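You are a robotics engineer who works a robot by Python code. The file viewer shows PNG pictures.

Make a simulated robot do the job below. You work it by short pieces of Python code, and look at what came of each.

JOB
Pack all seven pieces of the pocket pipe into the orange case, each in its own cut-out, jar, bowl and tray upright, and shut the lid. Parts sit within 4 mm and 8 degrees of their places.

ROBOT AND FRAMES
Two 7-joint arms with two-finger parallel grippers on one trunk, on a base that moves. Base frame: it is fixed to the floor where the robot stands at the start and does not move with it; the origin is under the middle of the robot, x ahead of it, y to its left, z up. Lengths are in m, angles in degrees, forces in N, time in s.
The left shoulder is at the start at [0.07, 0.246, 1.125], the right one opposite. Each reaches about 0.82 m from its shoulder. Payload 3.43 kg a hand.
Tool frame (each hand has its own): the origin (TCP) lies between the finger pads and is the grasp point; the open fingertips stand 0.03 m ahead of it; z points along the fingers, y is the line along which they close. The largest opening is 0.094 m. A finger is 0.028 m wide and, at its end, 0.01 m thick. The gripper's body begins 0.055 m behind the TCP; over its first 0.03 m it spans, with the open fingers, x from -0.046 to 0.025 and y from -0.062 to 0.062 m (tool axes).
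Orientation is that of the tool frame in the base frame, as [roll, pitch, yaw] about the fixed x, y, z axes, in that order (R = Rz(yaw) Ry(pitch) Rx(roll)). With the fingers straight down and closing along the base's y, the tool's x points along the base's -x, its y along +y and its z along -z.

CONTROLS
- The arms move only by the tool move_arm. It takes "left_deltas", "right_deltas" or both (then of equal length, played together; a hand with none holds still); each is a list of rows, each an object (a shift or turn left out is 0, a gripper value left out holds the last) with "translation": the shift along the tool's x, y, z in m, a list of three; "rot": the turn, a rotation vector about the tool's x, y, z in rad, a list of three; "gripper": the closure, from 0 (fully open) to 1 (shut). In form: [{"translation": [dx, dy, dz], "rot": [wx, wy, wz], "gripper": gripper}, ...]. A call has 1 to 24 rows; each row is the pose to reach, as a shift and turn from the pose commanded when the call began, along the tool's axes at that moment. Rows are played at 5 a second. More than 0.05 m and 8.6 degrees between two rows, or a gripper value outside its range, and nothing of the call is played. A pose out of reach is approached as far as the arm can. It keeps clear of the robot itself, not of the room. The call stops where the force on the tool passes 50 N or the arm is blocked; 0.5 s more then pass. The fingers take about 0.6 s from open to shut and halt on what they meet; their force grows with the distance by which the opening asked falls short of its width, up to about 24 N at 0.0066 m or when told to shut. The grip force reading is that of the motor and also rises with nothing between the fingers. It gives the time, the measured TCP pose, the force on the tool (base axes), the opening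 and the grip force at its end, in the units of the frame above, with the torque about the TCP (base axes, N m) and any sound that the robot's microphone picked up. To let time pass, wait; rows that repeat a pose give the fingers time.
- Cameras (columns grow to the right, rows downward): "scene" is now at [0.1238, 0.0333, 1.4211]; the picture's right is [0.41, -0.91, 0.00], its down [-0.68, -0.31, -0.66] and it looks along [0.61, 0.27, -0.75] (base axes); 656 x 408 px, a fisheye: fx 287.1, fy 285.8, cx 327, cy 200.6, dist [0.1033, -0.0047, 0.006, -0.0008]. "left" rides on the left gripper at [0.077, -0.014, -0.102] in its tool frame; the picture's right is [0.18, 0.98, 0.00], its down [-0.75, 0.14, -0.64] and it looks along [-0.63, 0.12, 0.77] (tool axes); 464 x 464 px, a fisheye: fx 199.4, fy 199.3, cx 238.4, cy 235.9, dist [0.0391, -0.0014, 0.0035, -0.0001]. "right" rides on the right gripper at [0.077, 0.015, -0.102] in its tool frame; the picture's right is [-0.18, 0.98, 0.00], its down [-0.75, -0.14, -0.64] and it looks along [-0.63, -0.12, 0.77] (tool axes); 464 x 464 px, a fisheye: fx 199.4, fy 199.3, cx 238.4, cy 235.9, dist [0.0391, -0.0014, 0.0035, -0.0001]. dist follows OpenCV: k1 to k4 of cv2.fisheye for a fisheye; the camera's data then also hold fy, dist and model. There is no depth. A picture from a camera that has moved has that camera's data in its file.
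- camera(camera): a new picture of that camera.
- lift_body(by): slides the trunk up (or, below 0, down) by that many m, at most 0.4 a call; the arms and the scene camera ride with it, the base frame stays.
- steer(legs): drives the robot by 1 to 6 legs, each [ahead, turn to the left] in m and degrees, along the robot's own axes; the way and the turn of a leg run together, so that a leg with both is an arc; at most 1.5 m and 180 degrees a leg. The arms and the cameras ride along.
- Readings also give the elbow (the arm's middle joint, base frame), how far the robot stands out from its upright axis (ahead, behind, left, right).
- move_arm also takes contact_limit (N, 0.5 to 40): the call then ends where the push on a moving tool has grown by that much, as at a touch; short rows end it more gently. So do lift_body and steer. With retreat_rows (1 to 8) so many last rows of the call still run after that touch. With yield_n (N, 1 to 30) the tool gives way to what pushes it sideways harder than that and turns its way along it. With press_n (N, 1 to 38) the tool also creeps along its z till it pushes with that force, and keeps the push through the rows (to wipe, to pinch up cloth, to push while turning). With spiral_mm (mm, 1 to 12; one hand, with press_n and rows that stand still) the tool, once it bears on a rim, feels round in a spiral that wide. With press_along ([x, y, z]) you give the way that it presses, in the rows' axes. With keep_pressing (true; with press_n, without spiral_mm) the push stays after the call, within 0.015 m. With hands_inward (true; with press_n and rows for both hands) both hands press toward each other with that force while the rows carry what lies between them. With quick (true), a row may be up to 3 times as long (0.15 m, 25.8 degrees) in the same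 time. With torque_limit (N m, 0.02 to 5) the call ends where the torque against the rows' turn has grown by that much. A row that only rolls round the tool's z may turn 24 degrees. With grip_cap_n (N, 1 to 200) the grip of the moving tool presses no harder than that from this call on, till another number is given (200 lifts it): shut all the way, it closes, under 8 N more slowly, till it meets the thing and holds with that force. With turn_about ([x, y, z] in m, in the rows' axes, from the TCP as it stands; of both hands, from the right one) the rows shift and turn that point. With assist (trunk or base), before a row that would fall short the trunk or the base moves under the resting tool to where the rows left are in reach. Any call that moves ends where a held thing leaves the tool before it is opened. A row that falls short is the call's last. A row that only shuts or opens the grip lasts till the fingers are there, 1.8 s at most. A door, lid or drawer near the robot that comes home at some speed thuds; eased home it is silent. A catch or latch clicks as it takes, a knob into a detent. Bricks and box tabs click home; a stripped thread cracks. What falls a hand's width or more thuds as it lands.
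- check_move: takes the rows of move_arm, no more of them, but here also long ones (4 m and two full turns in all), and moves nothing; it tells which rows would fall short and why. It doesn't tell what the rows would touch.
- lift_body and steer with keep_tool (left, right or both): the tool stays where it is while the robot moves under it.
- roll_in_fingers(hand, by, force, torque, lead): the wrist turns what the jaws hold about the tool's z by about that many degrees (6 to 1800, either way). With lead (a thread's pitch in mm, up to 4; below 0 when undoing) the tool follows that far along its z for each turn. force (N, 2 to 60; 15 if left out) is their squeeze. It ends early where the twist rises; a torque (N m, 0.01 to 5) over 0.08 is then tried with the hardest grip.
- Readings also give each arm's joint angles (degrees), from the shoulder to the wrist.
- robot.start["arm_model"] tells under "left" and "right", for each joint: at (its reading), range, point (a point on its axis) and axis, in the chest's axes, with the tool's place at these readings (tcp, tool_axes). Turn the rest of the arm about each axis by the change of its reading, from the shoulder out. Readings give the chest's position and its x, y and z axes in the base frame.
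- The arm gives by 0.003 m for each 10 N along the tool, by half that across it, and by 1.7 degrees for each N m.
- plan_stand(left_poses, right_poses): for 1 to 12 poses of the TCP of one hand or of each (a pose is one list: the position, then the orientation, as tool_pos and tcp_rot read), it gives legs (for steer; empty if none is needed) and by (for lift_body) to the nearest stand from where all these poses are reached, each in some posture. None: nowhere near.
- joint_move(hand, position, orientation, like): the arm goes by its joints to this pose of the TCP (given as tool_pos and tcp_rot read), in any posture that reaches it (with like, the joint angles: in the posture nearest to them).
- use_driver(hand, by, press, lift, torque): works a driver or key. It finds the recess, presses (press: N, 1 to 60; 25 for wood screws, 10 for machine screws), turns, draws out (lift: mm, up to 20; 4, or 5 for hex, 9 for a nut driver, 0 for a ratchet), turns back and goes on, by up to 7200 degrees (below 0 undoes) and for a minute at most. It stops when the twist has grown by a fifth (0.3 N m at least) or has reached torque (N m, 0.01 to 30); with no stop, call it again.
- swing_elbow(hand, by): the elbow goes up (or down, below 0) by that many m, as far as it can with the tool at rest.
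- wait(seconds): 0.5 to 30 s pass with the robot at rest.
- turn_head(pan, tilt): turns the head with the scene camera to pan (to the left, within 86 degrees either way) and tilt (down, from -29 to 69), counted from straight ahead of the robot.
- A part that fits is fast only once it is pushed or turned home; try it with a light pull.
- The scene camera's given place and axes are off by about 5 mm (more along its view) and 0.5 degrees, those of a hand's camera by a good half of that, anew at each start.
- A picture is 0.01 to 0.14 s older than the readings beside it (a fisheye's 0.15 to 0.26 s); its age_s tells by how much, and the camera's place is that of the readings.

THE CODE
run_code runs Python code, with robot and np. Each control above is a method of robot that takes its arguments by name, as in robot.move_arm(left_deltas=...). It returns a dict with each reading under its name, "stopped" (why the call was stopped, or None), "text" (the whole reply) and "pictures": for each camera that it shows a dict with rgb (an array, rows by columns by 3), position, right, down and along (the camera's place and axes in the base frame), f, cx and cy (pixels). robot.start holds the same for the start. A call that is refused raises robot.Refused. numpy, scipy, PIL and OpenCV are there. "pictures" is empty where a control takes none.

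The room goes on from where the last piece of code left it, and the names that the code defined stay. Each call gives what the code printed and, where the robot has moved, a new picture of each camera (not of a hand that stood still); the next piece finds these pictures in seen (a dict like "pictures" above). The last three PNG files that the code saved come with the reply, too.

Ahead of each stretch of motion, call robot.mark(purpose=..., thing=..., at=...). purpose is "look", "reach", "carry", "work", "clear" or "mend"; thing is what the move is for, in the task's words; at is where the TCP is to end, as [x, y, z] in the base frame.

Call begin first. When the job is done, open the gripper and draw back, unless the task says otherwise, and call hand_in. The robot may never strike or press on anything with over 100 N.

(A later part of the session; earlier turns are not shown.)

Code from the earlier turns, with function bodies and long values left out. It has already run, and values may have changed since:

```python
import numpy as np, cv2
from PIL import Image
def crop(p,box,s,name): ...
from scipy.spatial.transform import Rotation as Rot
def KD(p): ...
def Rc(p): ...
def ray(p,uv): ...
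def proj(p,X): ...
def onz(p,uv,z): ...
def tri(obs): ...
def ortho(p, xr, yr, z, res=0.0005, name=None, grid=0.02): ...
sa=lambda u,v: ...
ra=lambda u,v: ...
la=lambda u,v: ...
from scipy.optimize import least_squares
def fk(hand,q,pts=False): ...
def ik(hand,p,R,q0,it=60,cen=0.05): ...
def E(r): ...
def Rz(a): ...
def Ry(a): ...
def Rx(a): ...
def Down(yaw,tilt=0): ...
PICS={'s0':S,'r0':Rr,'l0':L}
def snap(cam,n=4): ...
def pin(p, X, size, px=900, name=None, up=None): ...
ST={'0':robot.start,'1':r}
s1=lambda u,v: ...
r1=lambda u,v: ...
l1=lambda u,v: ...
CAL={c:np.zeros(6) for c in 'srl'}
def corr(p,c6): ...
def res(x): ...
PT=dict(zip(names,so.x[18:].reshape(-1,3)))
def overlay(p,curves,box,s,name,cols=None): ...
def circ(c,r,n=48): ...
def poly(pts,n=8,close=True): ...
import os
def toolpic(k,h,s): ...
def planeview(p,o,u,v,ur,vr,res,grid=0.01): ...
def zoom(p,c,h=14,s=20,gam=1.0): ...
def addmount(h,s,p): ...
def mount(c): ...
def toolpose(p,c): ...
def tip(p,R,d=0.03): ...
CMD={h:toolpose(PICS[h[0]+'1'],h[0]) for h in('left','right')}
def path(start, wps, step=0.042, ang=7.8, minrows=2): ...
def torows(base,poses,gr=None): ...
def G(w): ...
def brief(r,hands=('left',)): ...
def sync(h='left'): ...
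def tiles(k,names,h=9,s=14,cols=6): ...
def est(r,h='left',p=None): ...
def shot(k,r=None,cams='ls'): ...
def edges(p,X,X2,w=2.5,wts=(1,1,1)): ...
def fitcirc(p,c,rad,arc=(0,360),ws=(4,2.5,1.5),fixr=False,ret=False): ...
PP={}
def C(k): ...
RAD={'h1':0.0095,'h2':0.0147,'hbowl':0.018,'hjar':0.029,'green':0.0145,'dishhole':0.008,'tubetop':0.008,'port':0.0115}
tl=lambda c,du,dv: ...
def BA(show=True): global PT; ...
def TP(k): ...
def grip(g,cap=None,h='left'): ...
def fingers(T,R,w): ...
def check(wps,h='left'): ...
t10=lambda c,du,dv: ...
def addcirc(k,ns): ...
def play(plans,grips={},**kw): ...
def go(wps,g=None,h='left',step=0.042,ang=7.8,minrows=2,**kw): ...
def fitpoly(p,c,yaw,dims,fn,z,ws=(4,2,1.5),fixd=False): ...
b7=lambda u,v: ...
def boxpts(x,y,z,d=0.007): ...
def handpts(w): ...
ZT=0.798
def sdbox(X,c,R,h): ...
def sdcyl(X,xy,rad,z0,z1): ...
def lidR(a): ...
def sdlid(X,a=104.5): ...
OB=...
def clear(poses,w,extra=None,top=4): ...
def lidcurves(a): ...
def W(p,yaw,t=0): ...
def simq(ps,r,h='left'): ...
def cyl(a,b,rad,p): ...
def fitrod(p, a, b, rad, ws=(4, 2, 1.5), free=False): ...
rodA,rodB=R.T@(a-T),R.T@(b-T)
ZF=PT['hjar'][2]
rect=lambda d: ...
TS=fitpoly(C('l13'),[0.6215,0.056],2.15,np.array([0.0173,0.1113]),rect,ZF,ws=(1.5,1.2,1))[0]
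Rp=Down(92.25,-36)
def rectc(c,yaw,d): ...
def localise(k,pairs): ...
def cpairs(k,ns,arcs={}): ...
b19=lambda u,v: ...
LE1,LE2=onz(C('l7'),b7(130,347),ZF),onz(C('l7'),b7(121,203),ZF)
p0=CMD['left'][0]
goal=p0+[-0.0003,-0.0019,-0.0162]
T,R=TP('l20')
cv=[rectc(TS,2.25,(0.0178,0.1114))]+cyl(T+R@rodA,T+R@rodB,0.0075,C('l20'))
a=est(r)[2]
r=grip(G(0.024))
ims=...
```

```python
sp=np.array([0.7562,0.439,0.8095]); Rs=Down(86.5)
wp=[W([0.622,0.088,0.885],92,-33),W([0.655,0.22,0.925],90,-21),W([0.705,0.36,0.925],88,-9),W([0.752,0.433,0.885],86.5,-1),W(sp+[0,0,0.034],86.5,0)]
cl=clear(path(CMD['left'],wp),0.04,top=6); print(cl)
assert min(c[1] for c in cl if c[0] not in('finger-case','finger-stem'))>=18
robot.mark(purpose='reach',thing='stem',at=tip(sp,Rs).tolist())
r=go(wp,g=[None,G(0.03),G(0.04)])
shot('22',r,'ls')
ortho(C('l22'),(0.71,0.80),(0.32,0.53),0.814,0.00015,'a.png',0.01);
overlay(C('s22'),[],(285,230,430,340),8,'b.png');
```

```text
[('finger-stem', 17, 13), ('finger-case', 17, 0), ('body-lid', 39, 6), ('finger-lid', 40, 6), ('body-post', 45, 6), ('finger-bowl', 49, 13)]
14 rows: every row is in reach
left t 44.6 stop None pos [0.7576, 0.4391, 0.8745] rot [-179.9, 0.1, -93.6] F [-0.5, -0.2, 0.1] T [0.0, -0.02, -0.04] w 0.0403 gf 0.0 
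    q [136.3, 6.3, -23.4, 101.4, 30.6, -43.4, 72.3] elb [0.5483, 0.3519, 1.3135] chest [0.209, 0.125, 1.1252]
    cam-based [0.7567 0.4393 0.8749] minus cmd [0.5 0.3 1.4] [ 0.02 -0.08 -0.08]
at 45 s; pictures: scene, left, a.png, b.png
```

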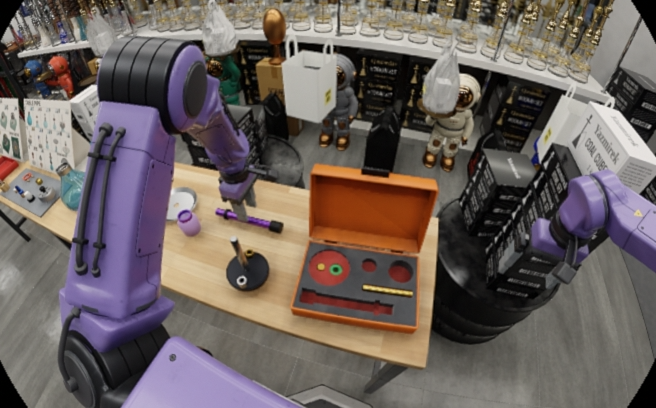

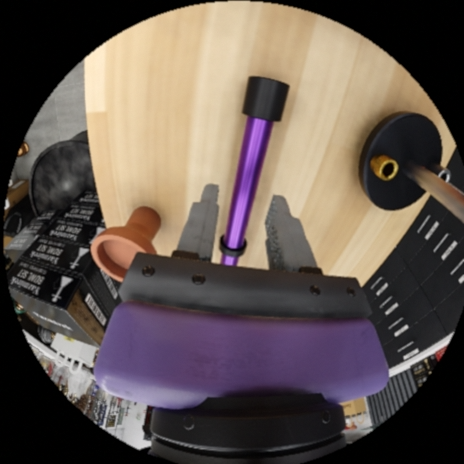

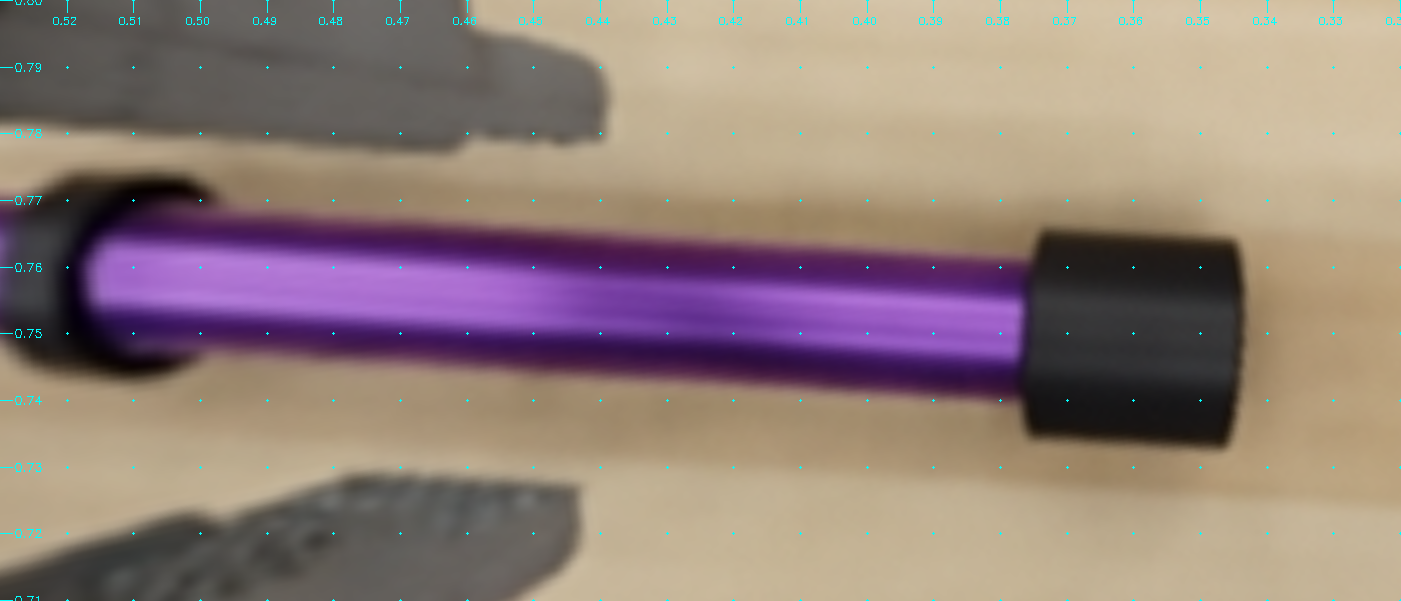

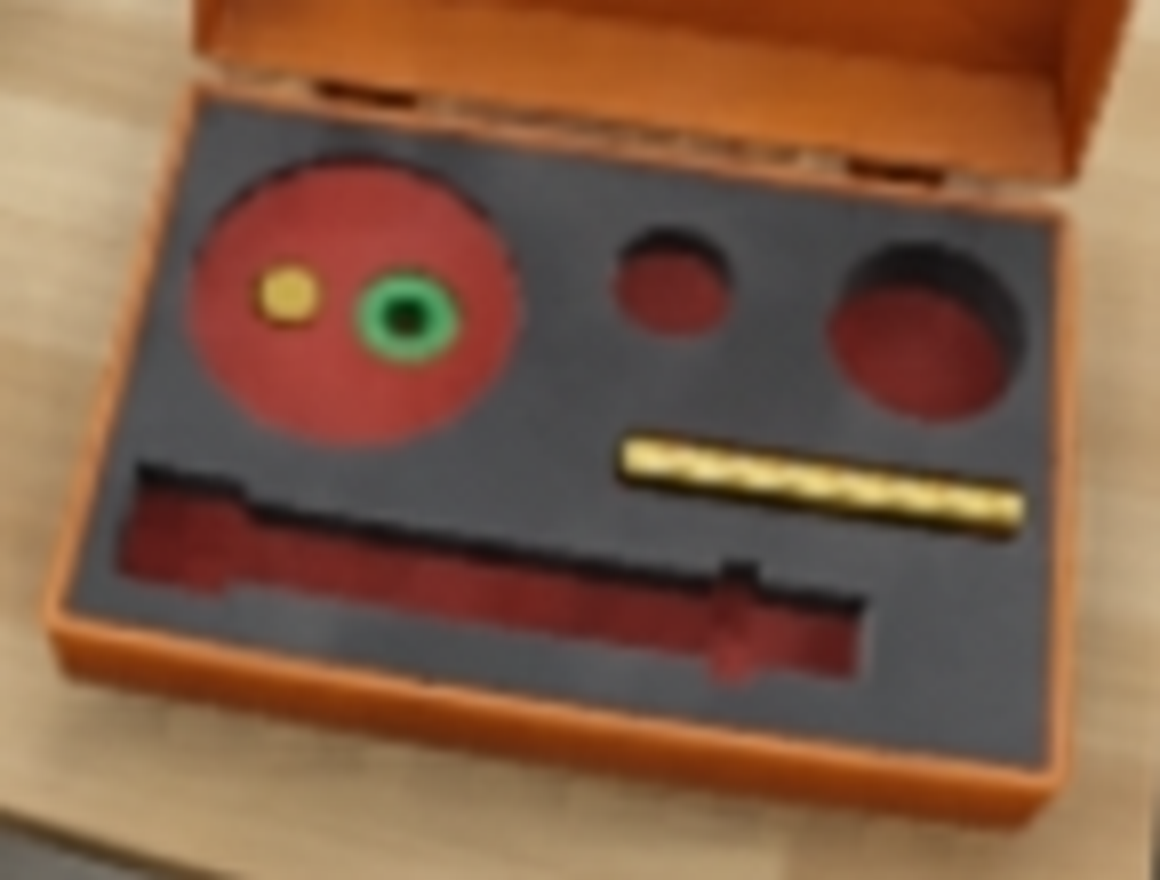

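```python
goal=CMD['left'][0]+[-0.0021,0,-0.035]; Rs=Down(86.4)
robot.mark(purpose='reach',thing='stem',at=goal.tolist())
ps=path(CMD['left'],[(goal,Rs)],step=0.025)
r=play({'left':ps+[ps[-1]]},{'left':[None]*len(ps)+[1.0]},grip_cap_n=22)
shot('23',r,'ls')
ortho(C('l23'),(0.71,0.80),(0.32,0.53),0.814,0.00015,'a.png',0.01);
T,R=TP('l23'); print(T)
```

```text
left t 46.2 stop None pos [0.7541, 0.4389, 0.8381] rot [-179.9, 0.1, -93.6] F [0.0, 0.6, -0.3] T [0.0, 0.0, 0.0] w 0.0208 gf 23.9 
    q [131.6, 8.1, -21.8, 100.4, 30.3, -38.5, 70.0] elb [0.5646, 0.3571, 1.2927] chest [0.209, 0.125, 1.1252]
    cam-based [0.7551 0.44   0.8394] minus cmd [1.  1.  0.9] [ 0.05 -0.14  0.11]
[0.7551 0.44   0.8394]
at 46 s; pictures: scene, left, a.png
```

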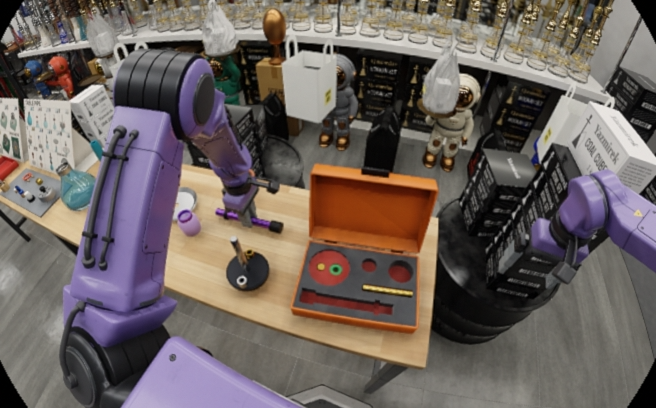

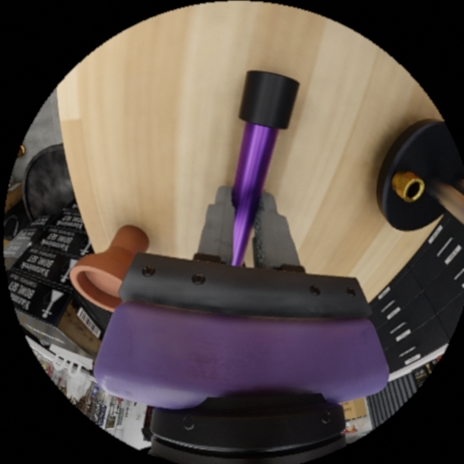

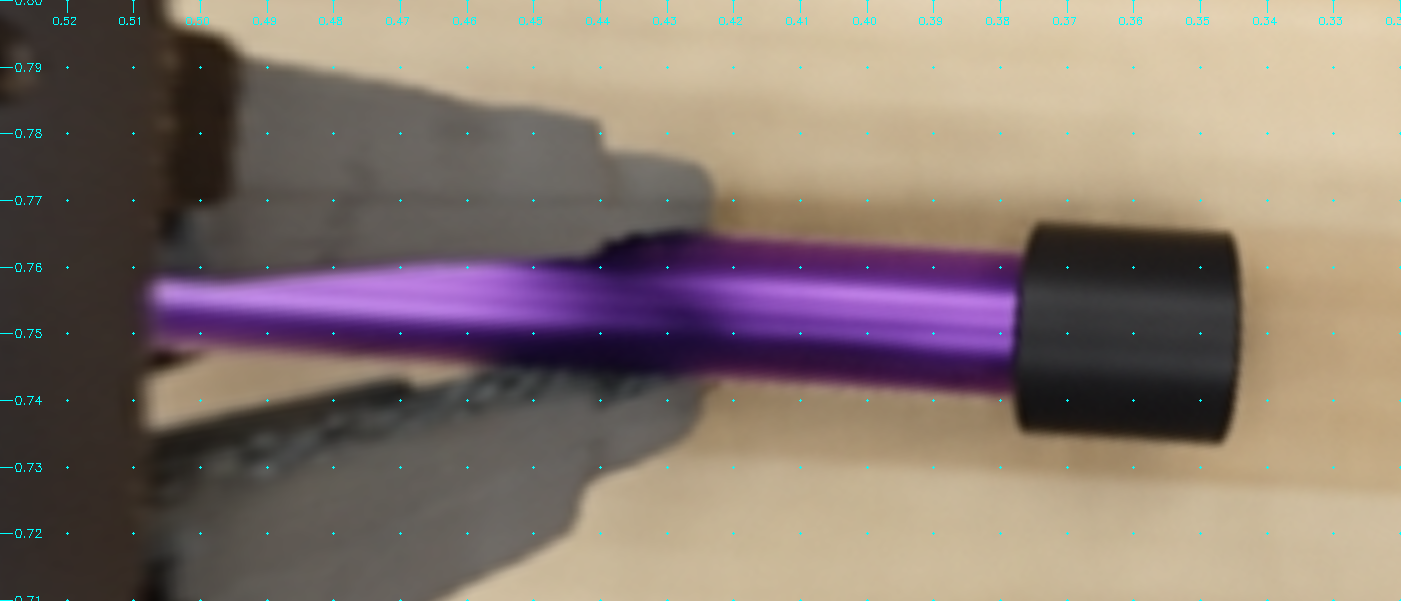

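```python
blk=R.T@(np.array([0.7503,0.3608,0.8145])-T); print(blk)
def lslot(d):
    w1,w2,L1,L,c1,c2=d   # origin at the wide part's centre
    s=[((k*w1/2,-L1/2),(k*w1/2,L1/2),8) for k in(-1,1)]+[((-w1/2,L1/2),(w1/2,L1/2),9)]
    s+=[((k*w2/2,-L1/2-0.003),(k*w2/2,-c1+0.003),25) for k in(-1,1)]+[((-w2/2,-L),(w2/2,-L),9)]
    for k in(-1,1):
        s+=[((k*w2/2,y),(k*w1/2,y),3) for y in(-L1/2,-c1,-c2)]
    return s
d0=np.array([0.0335,0.0235,0.032,0.185,0.1437,0.1553])
for k in('l7','l13','r1','s3'): print(k,fitpoly(C(k),[0.573,0.2237],2.25,d0,lslot,ZF,ws=(1.5,1.2,1)))
LS,_,LD,_=fitpoly(C('l13'),[0.573,0.2237],2.25,d0,lslot,ZF,ws=(1.5,1.2,1))
OB.pop('stem')
jt=onz(C('s22'),(184.3,215),0.863); print('jar',jt)
OB['jar']=lambda X:sdcyl(X,jt[:2],0.03,ZT,0.865)
stem_pts=(np.array([[x,0,blk[2]] for x in np.linspace(blk[0]+0.012,blk[0]-0.18,30)]),0.016)
Rp=Down(-87.75); hovp=np.array([LS[0],LS[1],ZF+0.0155+0.009])-Rp@blk; print(hovp)
wp=[W([0.756,0.44,0.86],82),W([0.755,0.435,0.915],55),W([0.745,0.41,0.955],10),W([0.69,0.35,0.98],-35),W([0.62,0.24,0.965],-68),(hovp+[0.006,0.014,0.04],Down(-85)),(hovp,Rp)]
ps=path(CMD['left'],wp,ang=8.5); print(len(ps),clear(ps,0.021,stem_pts,top=8)); check(wp)
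wp2=[W([0.756,0.44,0.86],82),W([0.757,0.44,0.915],55),W([0.76,0.43,0.93],0),W([0.745,0.41,0.935],-50),W([0.69,0.35,0.935],-85),W([0.645,0.24,0.92],-92),(hovp+[0.012,0.012,0.035],Down(-88)),(hovp,Rp)]
ps=path(CMD['left'],wp2,ang=8.5); print(len(ps),clear(ps,0.021,stem_pts,top=8))
```

```text
[0.0794 0.0001 0.0248]
l7 (array([0.5734, 0.2237, 0.8392]), np.float64(2.3015732366679296), array([0.0325, 0.0226, 0.0319, 0.1851, 0.1433, 0.1554]), np.float64(0.09681611832956706))
l13 (array([0.5723, 0.2236, 0.8392]), np.float64(2.364533900750089), array([0.0338, 0.024 , 0.0322, 0.1857, 0.144 , 0.1559]), np.float64(0.08921856964528414))
r1 (array([0.5726, 0.2237, 0.8392]), np.float64(2.26781116768366), array([0.0335, 0.0236, 0.0312, 0.1858, 0.1444, 0.1554]), np.float64(0.089898817017138))
s3 (array([0.5729, 0.2226, 0.8392]), np.float64(2.181604945331254), array([0.0336, 0.0235, 0.03  , 0.1821, 0.1433, 0.1541]), np.float64(0.09214453805486911))
jar [0.6937 0.5944 0.863 ]
[0.5753 0.1443 0.8885]
25 [('held-lid', -2, 16), ('held-post', 9, 17), ('held-case', 10, 24), ('finger-case', 20, 24), ('held-bowl', 37, 3), ('held-jar', 42, 0), ('body-bowl', 44, 0), ('finger-bowl', 58, 0)]
27 rows: every row is in reach
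30 [('held-lid', 4, 20), ('held-case', 10, 29), ('finger-case', 20, 29), ('held-post', 31, 23), ('body-lid', 35, 22), ('held-bowl', 39, 3), ('held-jar', 42, 0), ('body-bowl', 44, 0)]
at 46 s; pictures: scene
```

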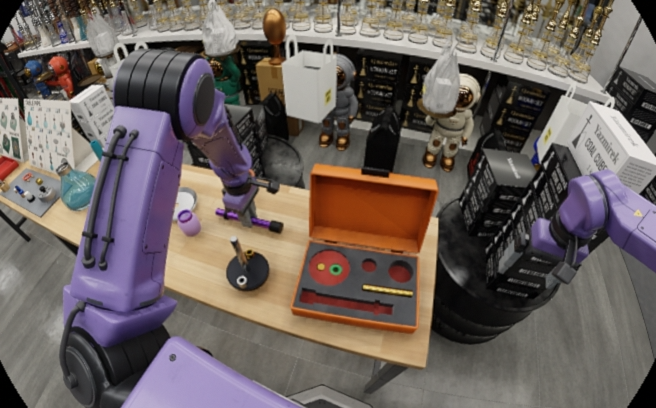

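```python
Rp=Down(-87.7); hovp=np.array([0.5727,0.2237,ZF+0.0155+0.009])-Rp@blk
for z in(0.99,1.0):
    wp=[W([0.756,0.44,0.86],81),W([0.752,0.44,0.915],58),W([0.725,0.43,0.97],15),W([0.665,0.37,z],-30),W([0.605,0.255,z-0.015],-64),(hovp+[0.005,0.018,0.045],Down(-81)),(hovp,Rp)]
    ps=path(CMD['left'],wp,step=0.047,ang=8.5); print(len(ps),clear(ps,0.021,stem_pts,top=6)); print(robot.check_move(left_deltas=torows(CMD['left'],ps[-24:]))['text'])
```

```text
24 [('held-case', 10, 23), ('finger-case', 20, 23), ('held-post', 21, 8), ('held-lid', 24, 15), ('held-bowl', 40, 2), ('held-jar', 43, 0)]
every row is in reach
25 [('held-case', 10, 24), ('finger-case', 20, 24), ('held-post', 21, 9), ('held-lid', 29, 16), ('held-bowl', 40, 2), ('held-jar', 43, 0)]
every row is in reach
at 46 s; pictures: scene
```

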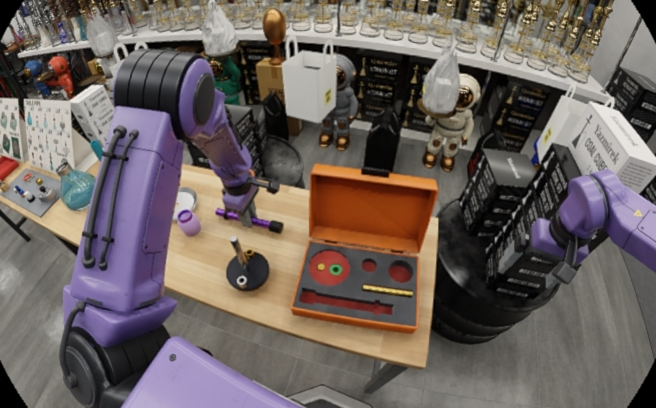

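```python
z=0.993
wp=[W([0.756,0.44,0.86],81),W([0.752,0.44,0.918],58),W([0.727,0.43,0.974],15),W([0.665,0.37,z],-30),W([0.605,0.255,z-0.017],-64),(hovp+[0.005,0.018,0.045],Down(-81)),(hovp,Rp)]
ps=path(CMD['left'],wp,step=0.048,ang=8.5); print(len(ps),clear(ps,0.021,stem_pts,top=6))
assert len(ps)<=24 and robot.check_move(left_deltas=torows(CMD['left'],ps))['text'].startswith('every')
robot.mark(purpose='carry',thing='stem',at=(hovp-[0,0,0.019]).tolist())
r=play({'left':ps})
shot('24',r,'ls')
T,R=TP('l24')
LS=np.array([0.5727,0.2237,ZF])
def lcurves(): return [LS+np.c_[np.linspace(a,b,8),np.zeros(8)]@Rz(2.3).T for a,b,n in lslot(LD)]
def stemcurves(T,R,p): return cyl(T+R@(blk+[0.015,0,0]),T+R@(blk-[0.015,0,0]),0.0155,p)+cyl(T+R@(blk-[0.015,0,0]),T+R@(blk-[0.184,0,0]),0.0105,p)
Image.fromarray(np.hstack([overlay(C('l24'),x,(190,50,330,270),5,None) for x in(lcurves()+stemcurves(T,R,C('l24')),[])])).save('b.png')
Image.fromarray(np.vstack([overlay(C('s24'),x,(285,270,425,335),8,None) for x in(lcurves()+stemcurves(T,R,C('s24')),[])])).save('a.png')
```

```text
24 [('held-case', 10, 23), ('finger-case', 20, 23), ('held-post', 23, 16), ('held-lid', 25, 15), ('held-bowl', 41, 2), ('held-jar', 43, 0)]
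left t 53.5 stop None pos [0.5755, 0.146, 0.89] rot [-180.0, 0.0, 92.5] F [0.7, -0.6, -1.3] T [0.0, -0.01, -0.03] w 0.0208 gf 24.1 
    q [116.0, 35.5, 57.6, 128.7, -61.6, -76.0, 30.8] elb [0.5827, 0.4497, 1.2216] chest [0.209, 0.1251, 1.1254]
    cam-based [0.5755 0.1474 0.8902] minus cmd [-0.4  3.   1.7] [0.01 0.08 0.1 ]
at 54 s; pictures: scene, left, b.png, a.png
```

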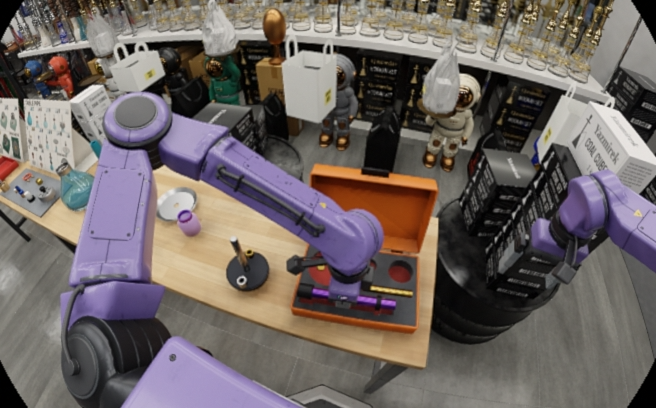

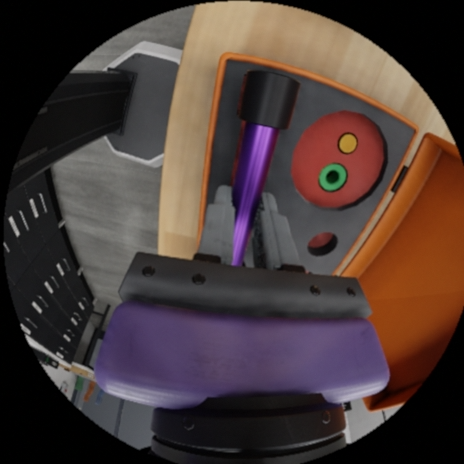

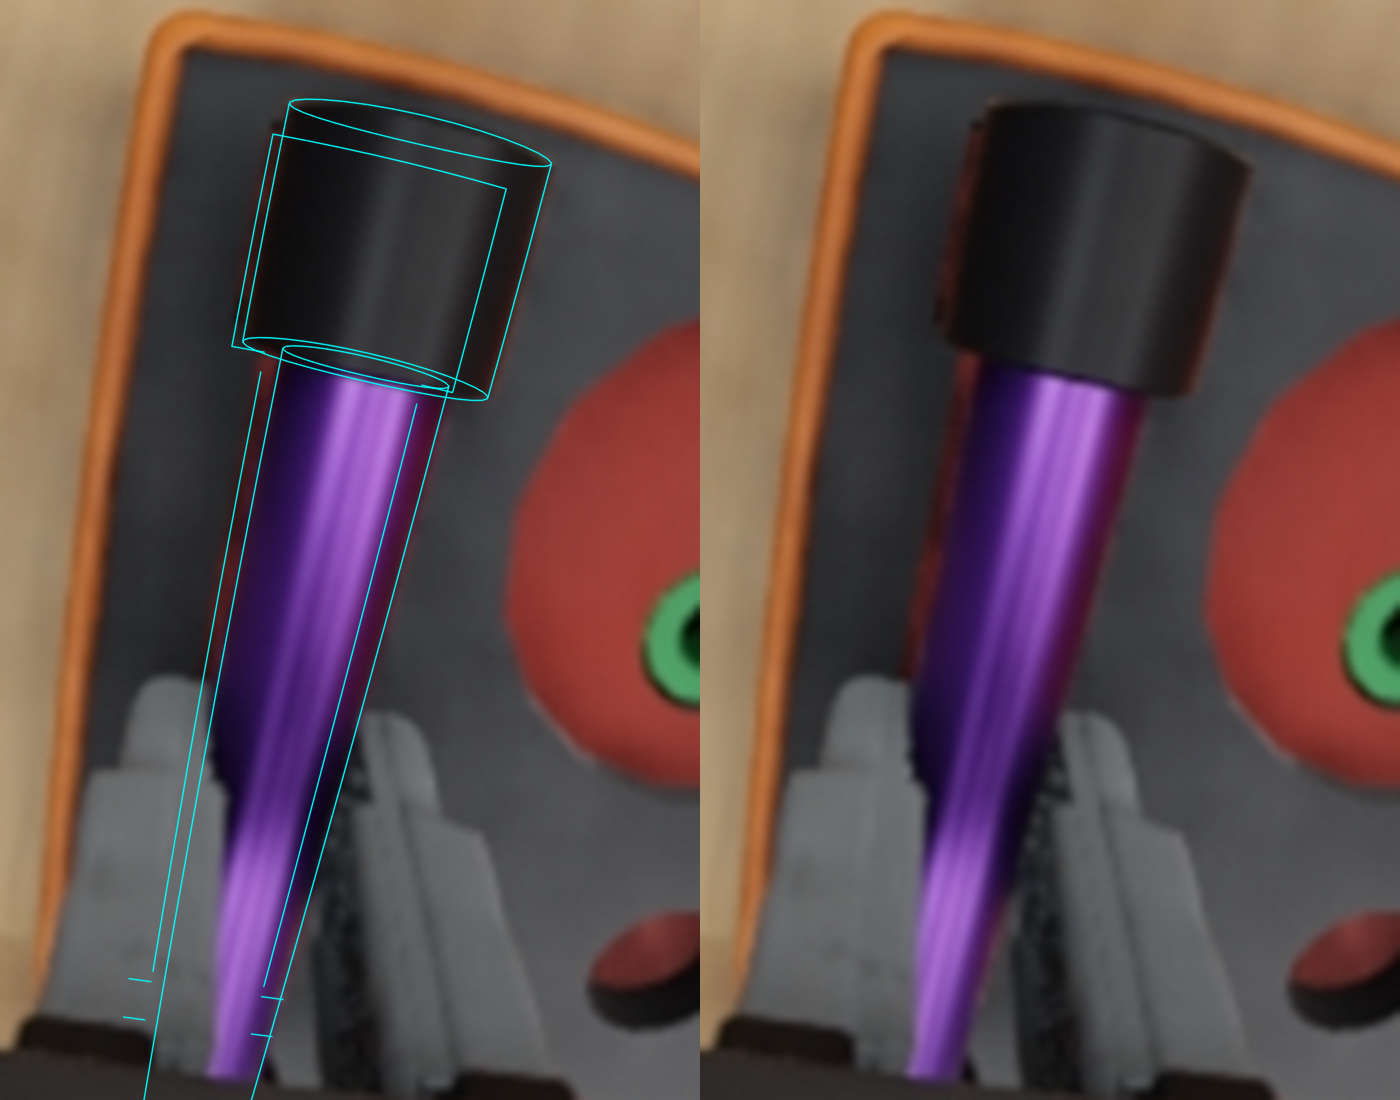

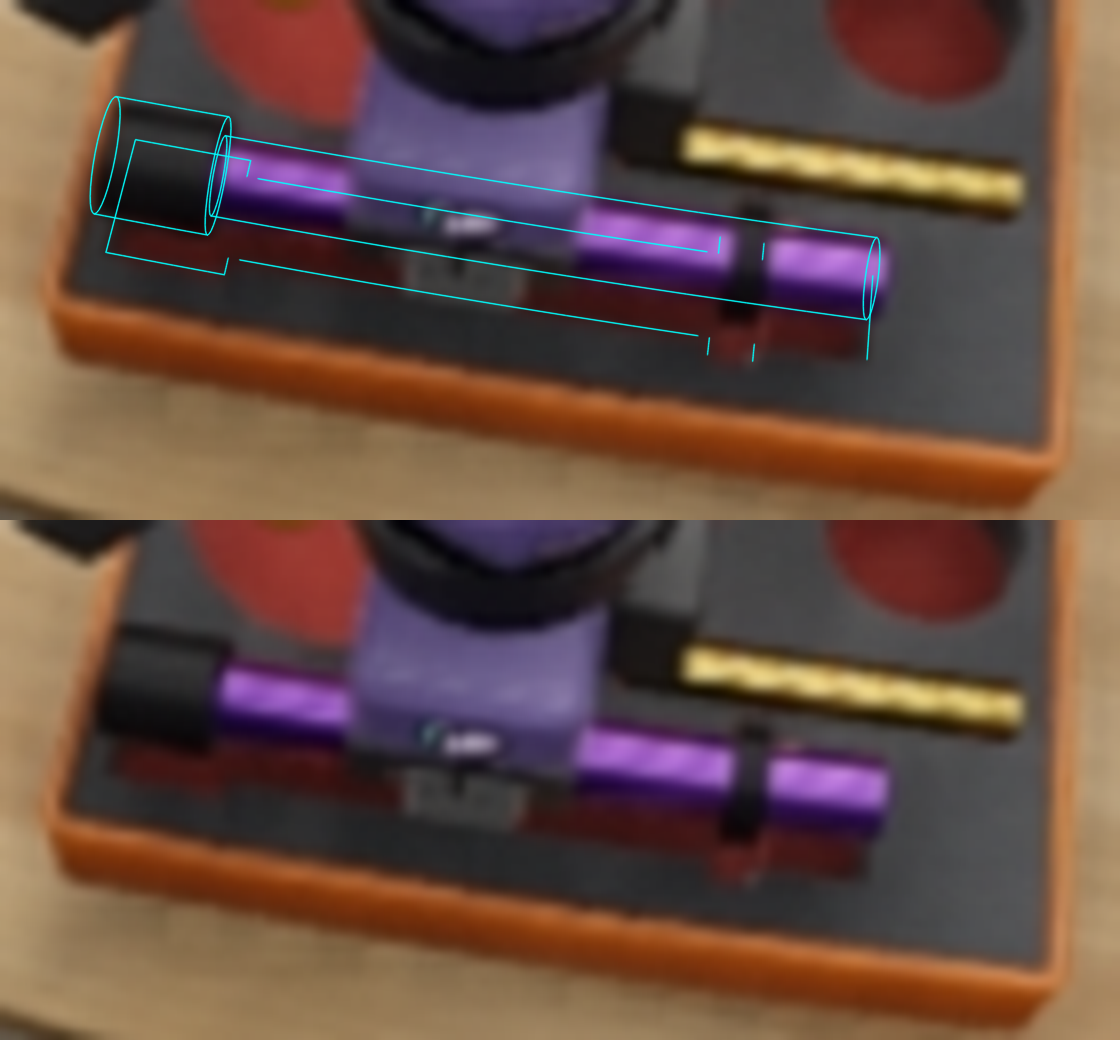

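```python
b24=lambda u,v:(190+(u+.5)/5-.5,50+(v+.5)/5-.5)
PT['sc1']=LS+Rz(2.3)@[-0.01675,0.016,0]; PT['ffl']=onz(C('l7'),(366.3,82.0),ZF)
print(PT['ffl'],PT['foamFL'])
PT['htray']=fitcirc(C('l13'),[0.6538,0.194,ZF],0.047,arc=(150,390),ws=(2,1,0.7))[0]; RAD['htray']=0.047
for k in('l7','r1','l6','s3'): print(k,fitcirc(C(k),[0.6538,0.194,ZF],0.047,arc=(30,270),ws=(1.5,1,0.7)))
print(PT['htray'])
localise('l24',cpairs('l24',['hbowl'])+[(PT['sc1'],b24(274,121))])
Image.fromarray(tiles('l24',['h1','h2','hbowl','sc1','ffl','foamFL'],18,12,3)).save('a.png')
T,R=TP('l24')
for x in(0,-0.15): print(Rz(-2.3)@(T+R@(blk+[x,0,0])-LS))
overlay(C('l24'),[circ(PT[n],RAD[n]) for n in('h1','h2','hbowl','htray')]+lcurves(),(210,45,420,265),5,'b.png');
```

```text
[0.5387 0.2476 0.8392] [0.5418 0.2472 0.8392]
l7 (array([0.6536, 0.1939, 0.8392]), np.float64(0.047113569658376486), np.float64(0.18389085409758044))
r1 (array([0.6514, 0.1936, 0.8392]), np.float64(0.04558104220875178), np.float64(0.17539378795179186))
l6 (array([0.6529, 0.1958, 0.8392]), np.float64(0.04603527329597463), np.float64(0.14601934950891))
s3 (array([0.6523, 0.1933, 0.8392]), np.float64(0.0464858955309817), np.float64(0.08819707791859843))
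[0.6533 0.193  0.8392]
hbowl [0.6774 0.1061 0.8392] 0.0179 0.09
loc l24 [-0.2  0.9  1.8] [-0.02  0.05 -0.01] res [-0. -0.  0.  0.]
[-0.0002  0.0012  0.0255]
[ 0.0002 -0.1488  0.0255]
at 54 s; pictures: a.png, b.png
```

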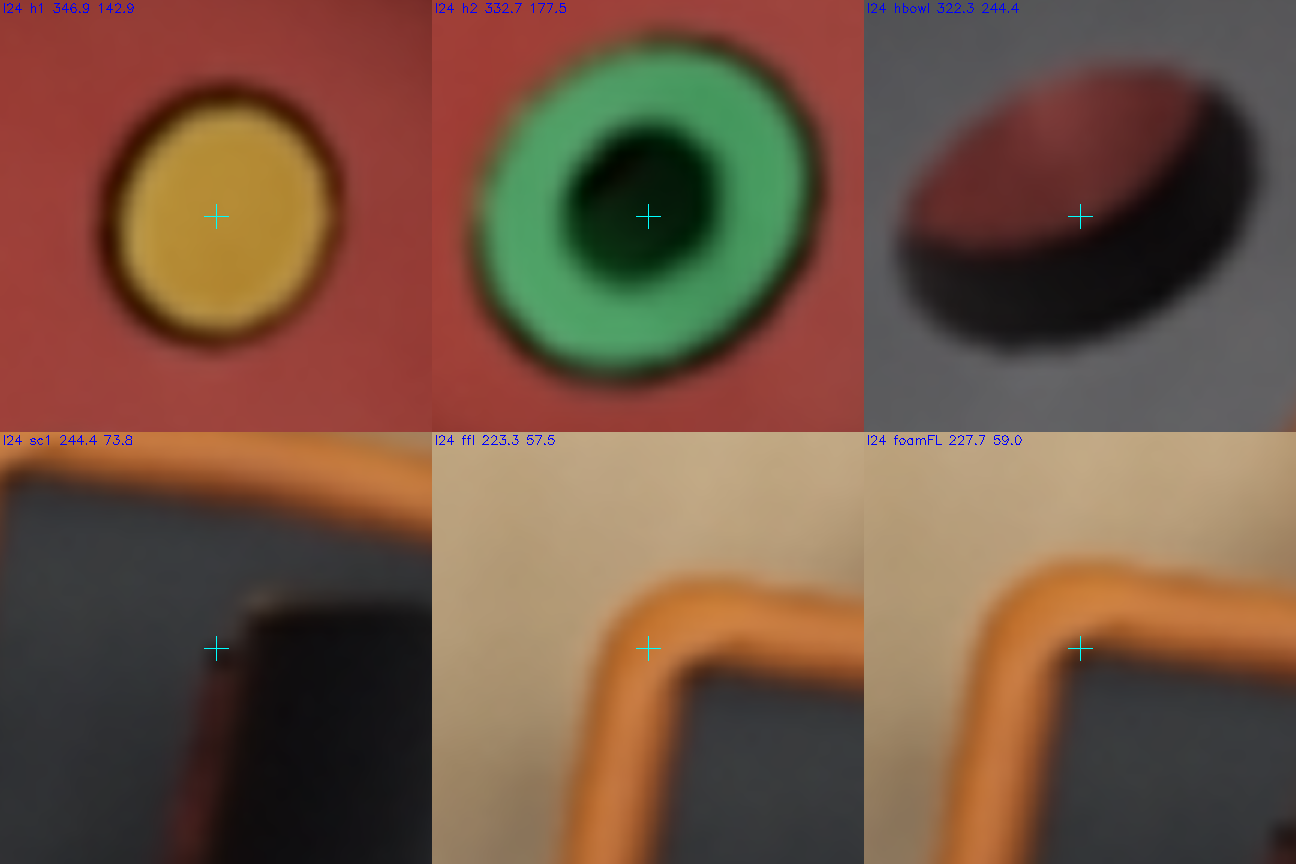

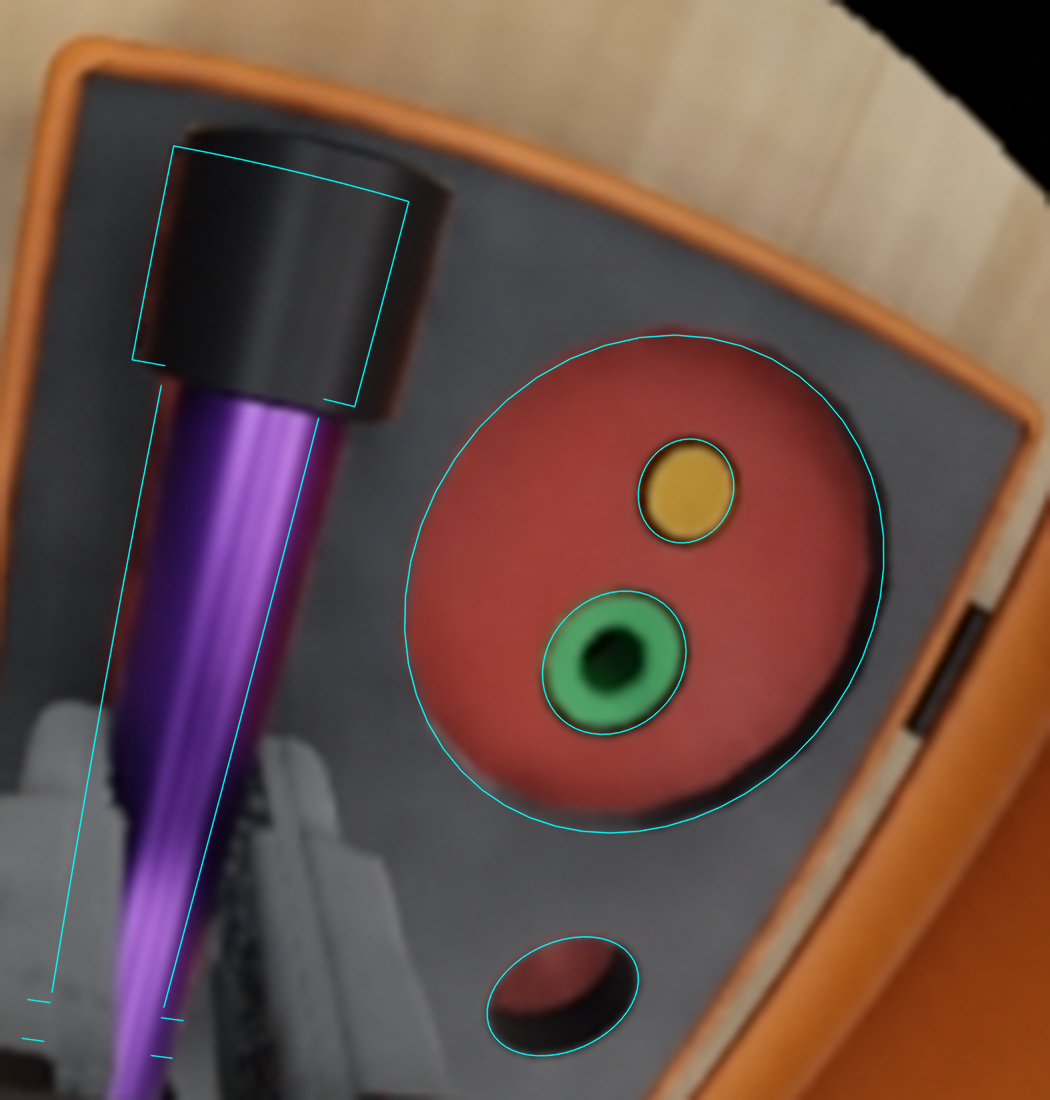

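```python
PT['htray']=np.array([0.6536,0.1939,ZF])
p0=CMD['left'][0]; d=np.array([0.0001,-0.0012,0]); goal=p0+d-[0,0,0.0192]
robot.mark(purpose='carry',thing='stem',at=goal.tolist())
r=play({'left':[(p0+d-[0,0,0.006],Rp),(p0+d-[0,0,0.013],Rp),(goal,Rp)]},contact_limit=4)
shot('25',r,'ls')
localise('l25',cpairs('l25',['hbowl']))
T,R=TP('l25')
for x in(0,-0.15): print(Rz(-2.3)@(T+R@(blk+[x,0,0])-LS))
Image.fromarray(np.hstack([overlay(C('l25'),x,(190,50,330,270),5,None) for x in(lcurves()+stemcurves(T,R,C('l25')),[])])).save('b.png')
overlay(C('s25'),[],(285,270,425,335),9,'a.png');
```

```text
left t 54.8 stop None pos [0.5759, 0.1438, 0.8709] rot [-179.9, -0.1, 92.5] F [-0.5, -0.7, -0.7] T [0.03, -0.02, 0.02] w 0.0208 gf 23.8 
    q [113.0, 34.5, 56.8, 127.6, -65.2, -74.6, 31.5] elb [0.5855, 0.4454, 1.2097] chest [0.2093, 0.125, 1.1253]
    cam-based [0.577  0.1443 0.8703] minus cmd [1.  1.2 1. ] [0.04 0.16 0.23]
hbowl [0.6777 0.1051 0.8392] 0.0178 0.1
loc l25 [-0.7  0.1 -0.2] [0.03 0.02 0.03] res [ 0. -0.]
[ 0.0002 -0.0001  0.0066]
[ 0.0007 -0.1501  0.0064]
at 55 s; pictures: scene, left, b.png, a.png
```

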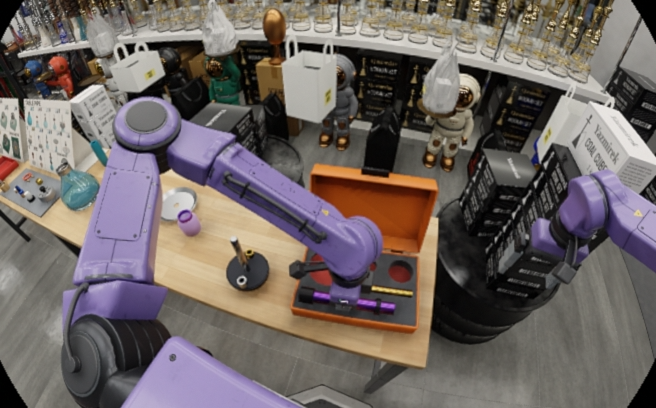

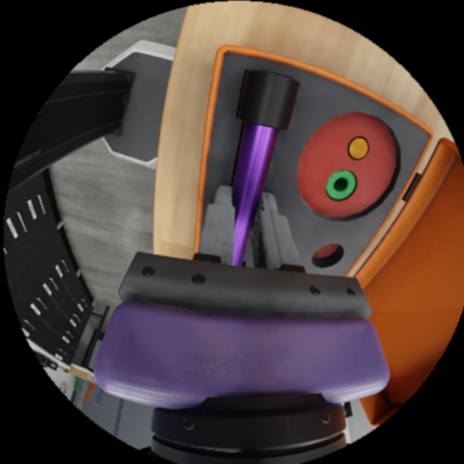

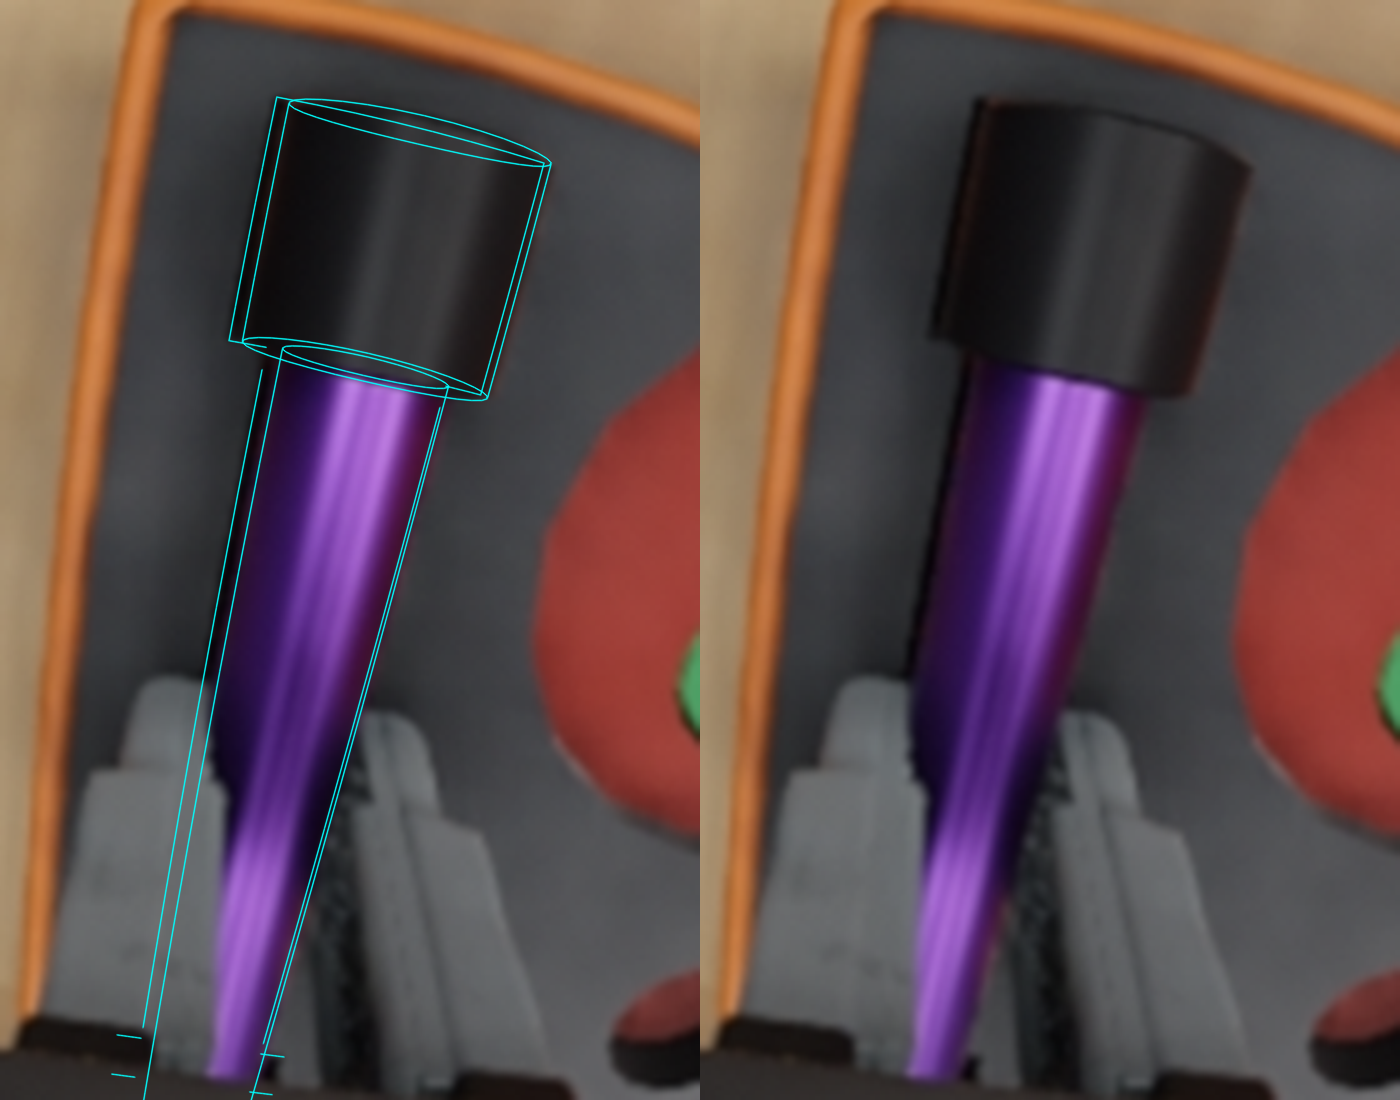

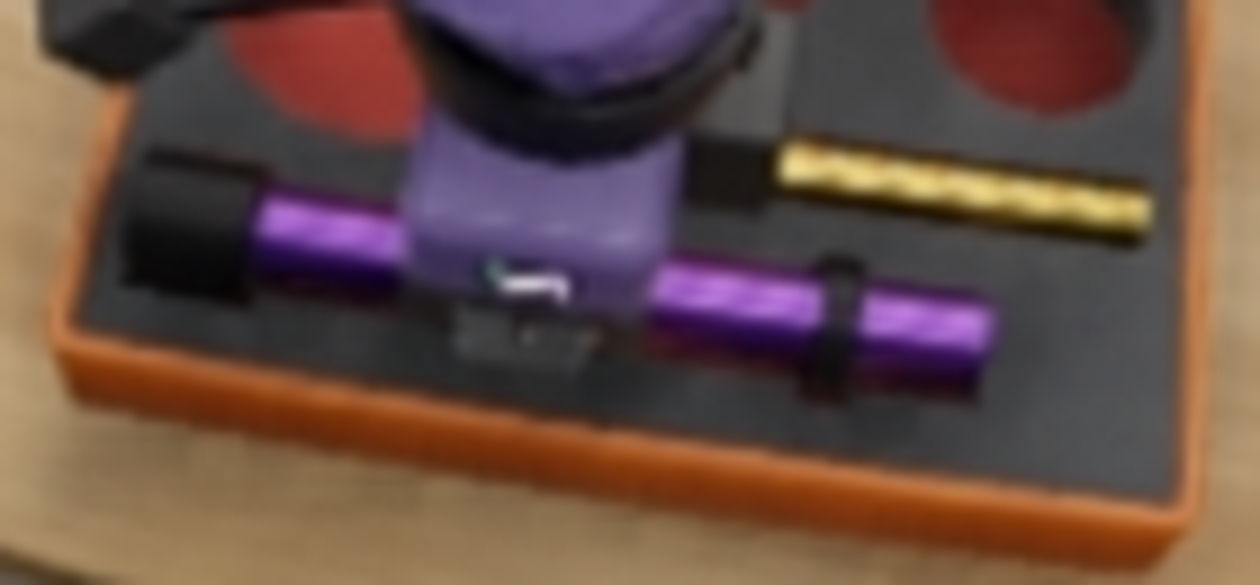

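```python
robot.mark(purpose='clear',thing='stem',at=CMD['left'][0].tolist())
r=grip(G(0.034))
shot('26',r,'ls')
Image.fromarray(np.hstack([overlay(C(k),[],(190,50,330,270),5,None) for k in('l25','l26')])).save('b.png')
overlay(C('s26'),[circ(PT['hub'],0.009),circ([PT['hub'][0],PT['hub'][1],0.806],0.045),circ(jt,0.019)],(105,160,430,340),4.5,'a.png');
hub=PT['hub']; print(hub)
wp=[W([0.578,0.15,0.89],-85),W([0.615,0.25,0.975],-70),W([0.645,0.39,0.995],-55),W([0.625,0.60,0.965],-38),W([hub[0],hub[1]-0.012,0.885],-30),W([hub[0],hub[1],0.842],-30)]
ps=path(CMD['left'],wp); print(len(ps),clear(ps,0.034,top=6)); check(wp)
```

```text
left t 55.4 stop None pos [0.576, 0.1436, 0.8709] rot [-179.9, -0.1, 92.4] F [0.4, -0.1, -0.4] T [-0.01, 0.01, 0.01] w 0.0336 gf 0.0 
    q [112.9, 34.5, 56.8, 127.6, -65.2, -74.6, 31.4] elb [0.5855, 0.4454, 1.2097] chest [0.2091, 0.1249, 1.1253]
    cam-based [0.577  0.1442 0.8703] minus cmd [1. 1. 1.] [0.04 0.13 0.07]
NOTE left_mean force [-0.05, 0.14, -0.27]
NOTE right_mean force [-0.03, 0.08, -0.33]
[0.6076 0.7547 0.8196]
21 [('finger-case', 18, 0), ('finger-post', 39, 8), ('body-lid', 92, 6), ('finger-jar', 98, 15), ('body-case', 103, 0), ('finger-lid', 104, 5)]
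21 rows: every row is in reach
at 55 s; pictures: scene, left, b.png, a.png
```

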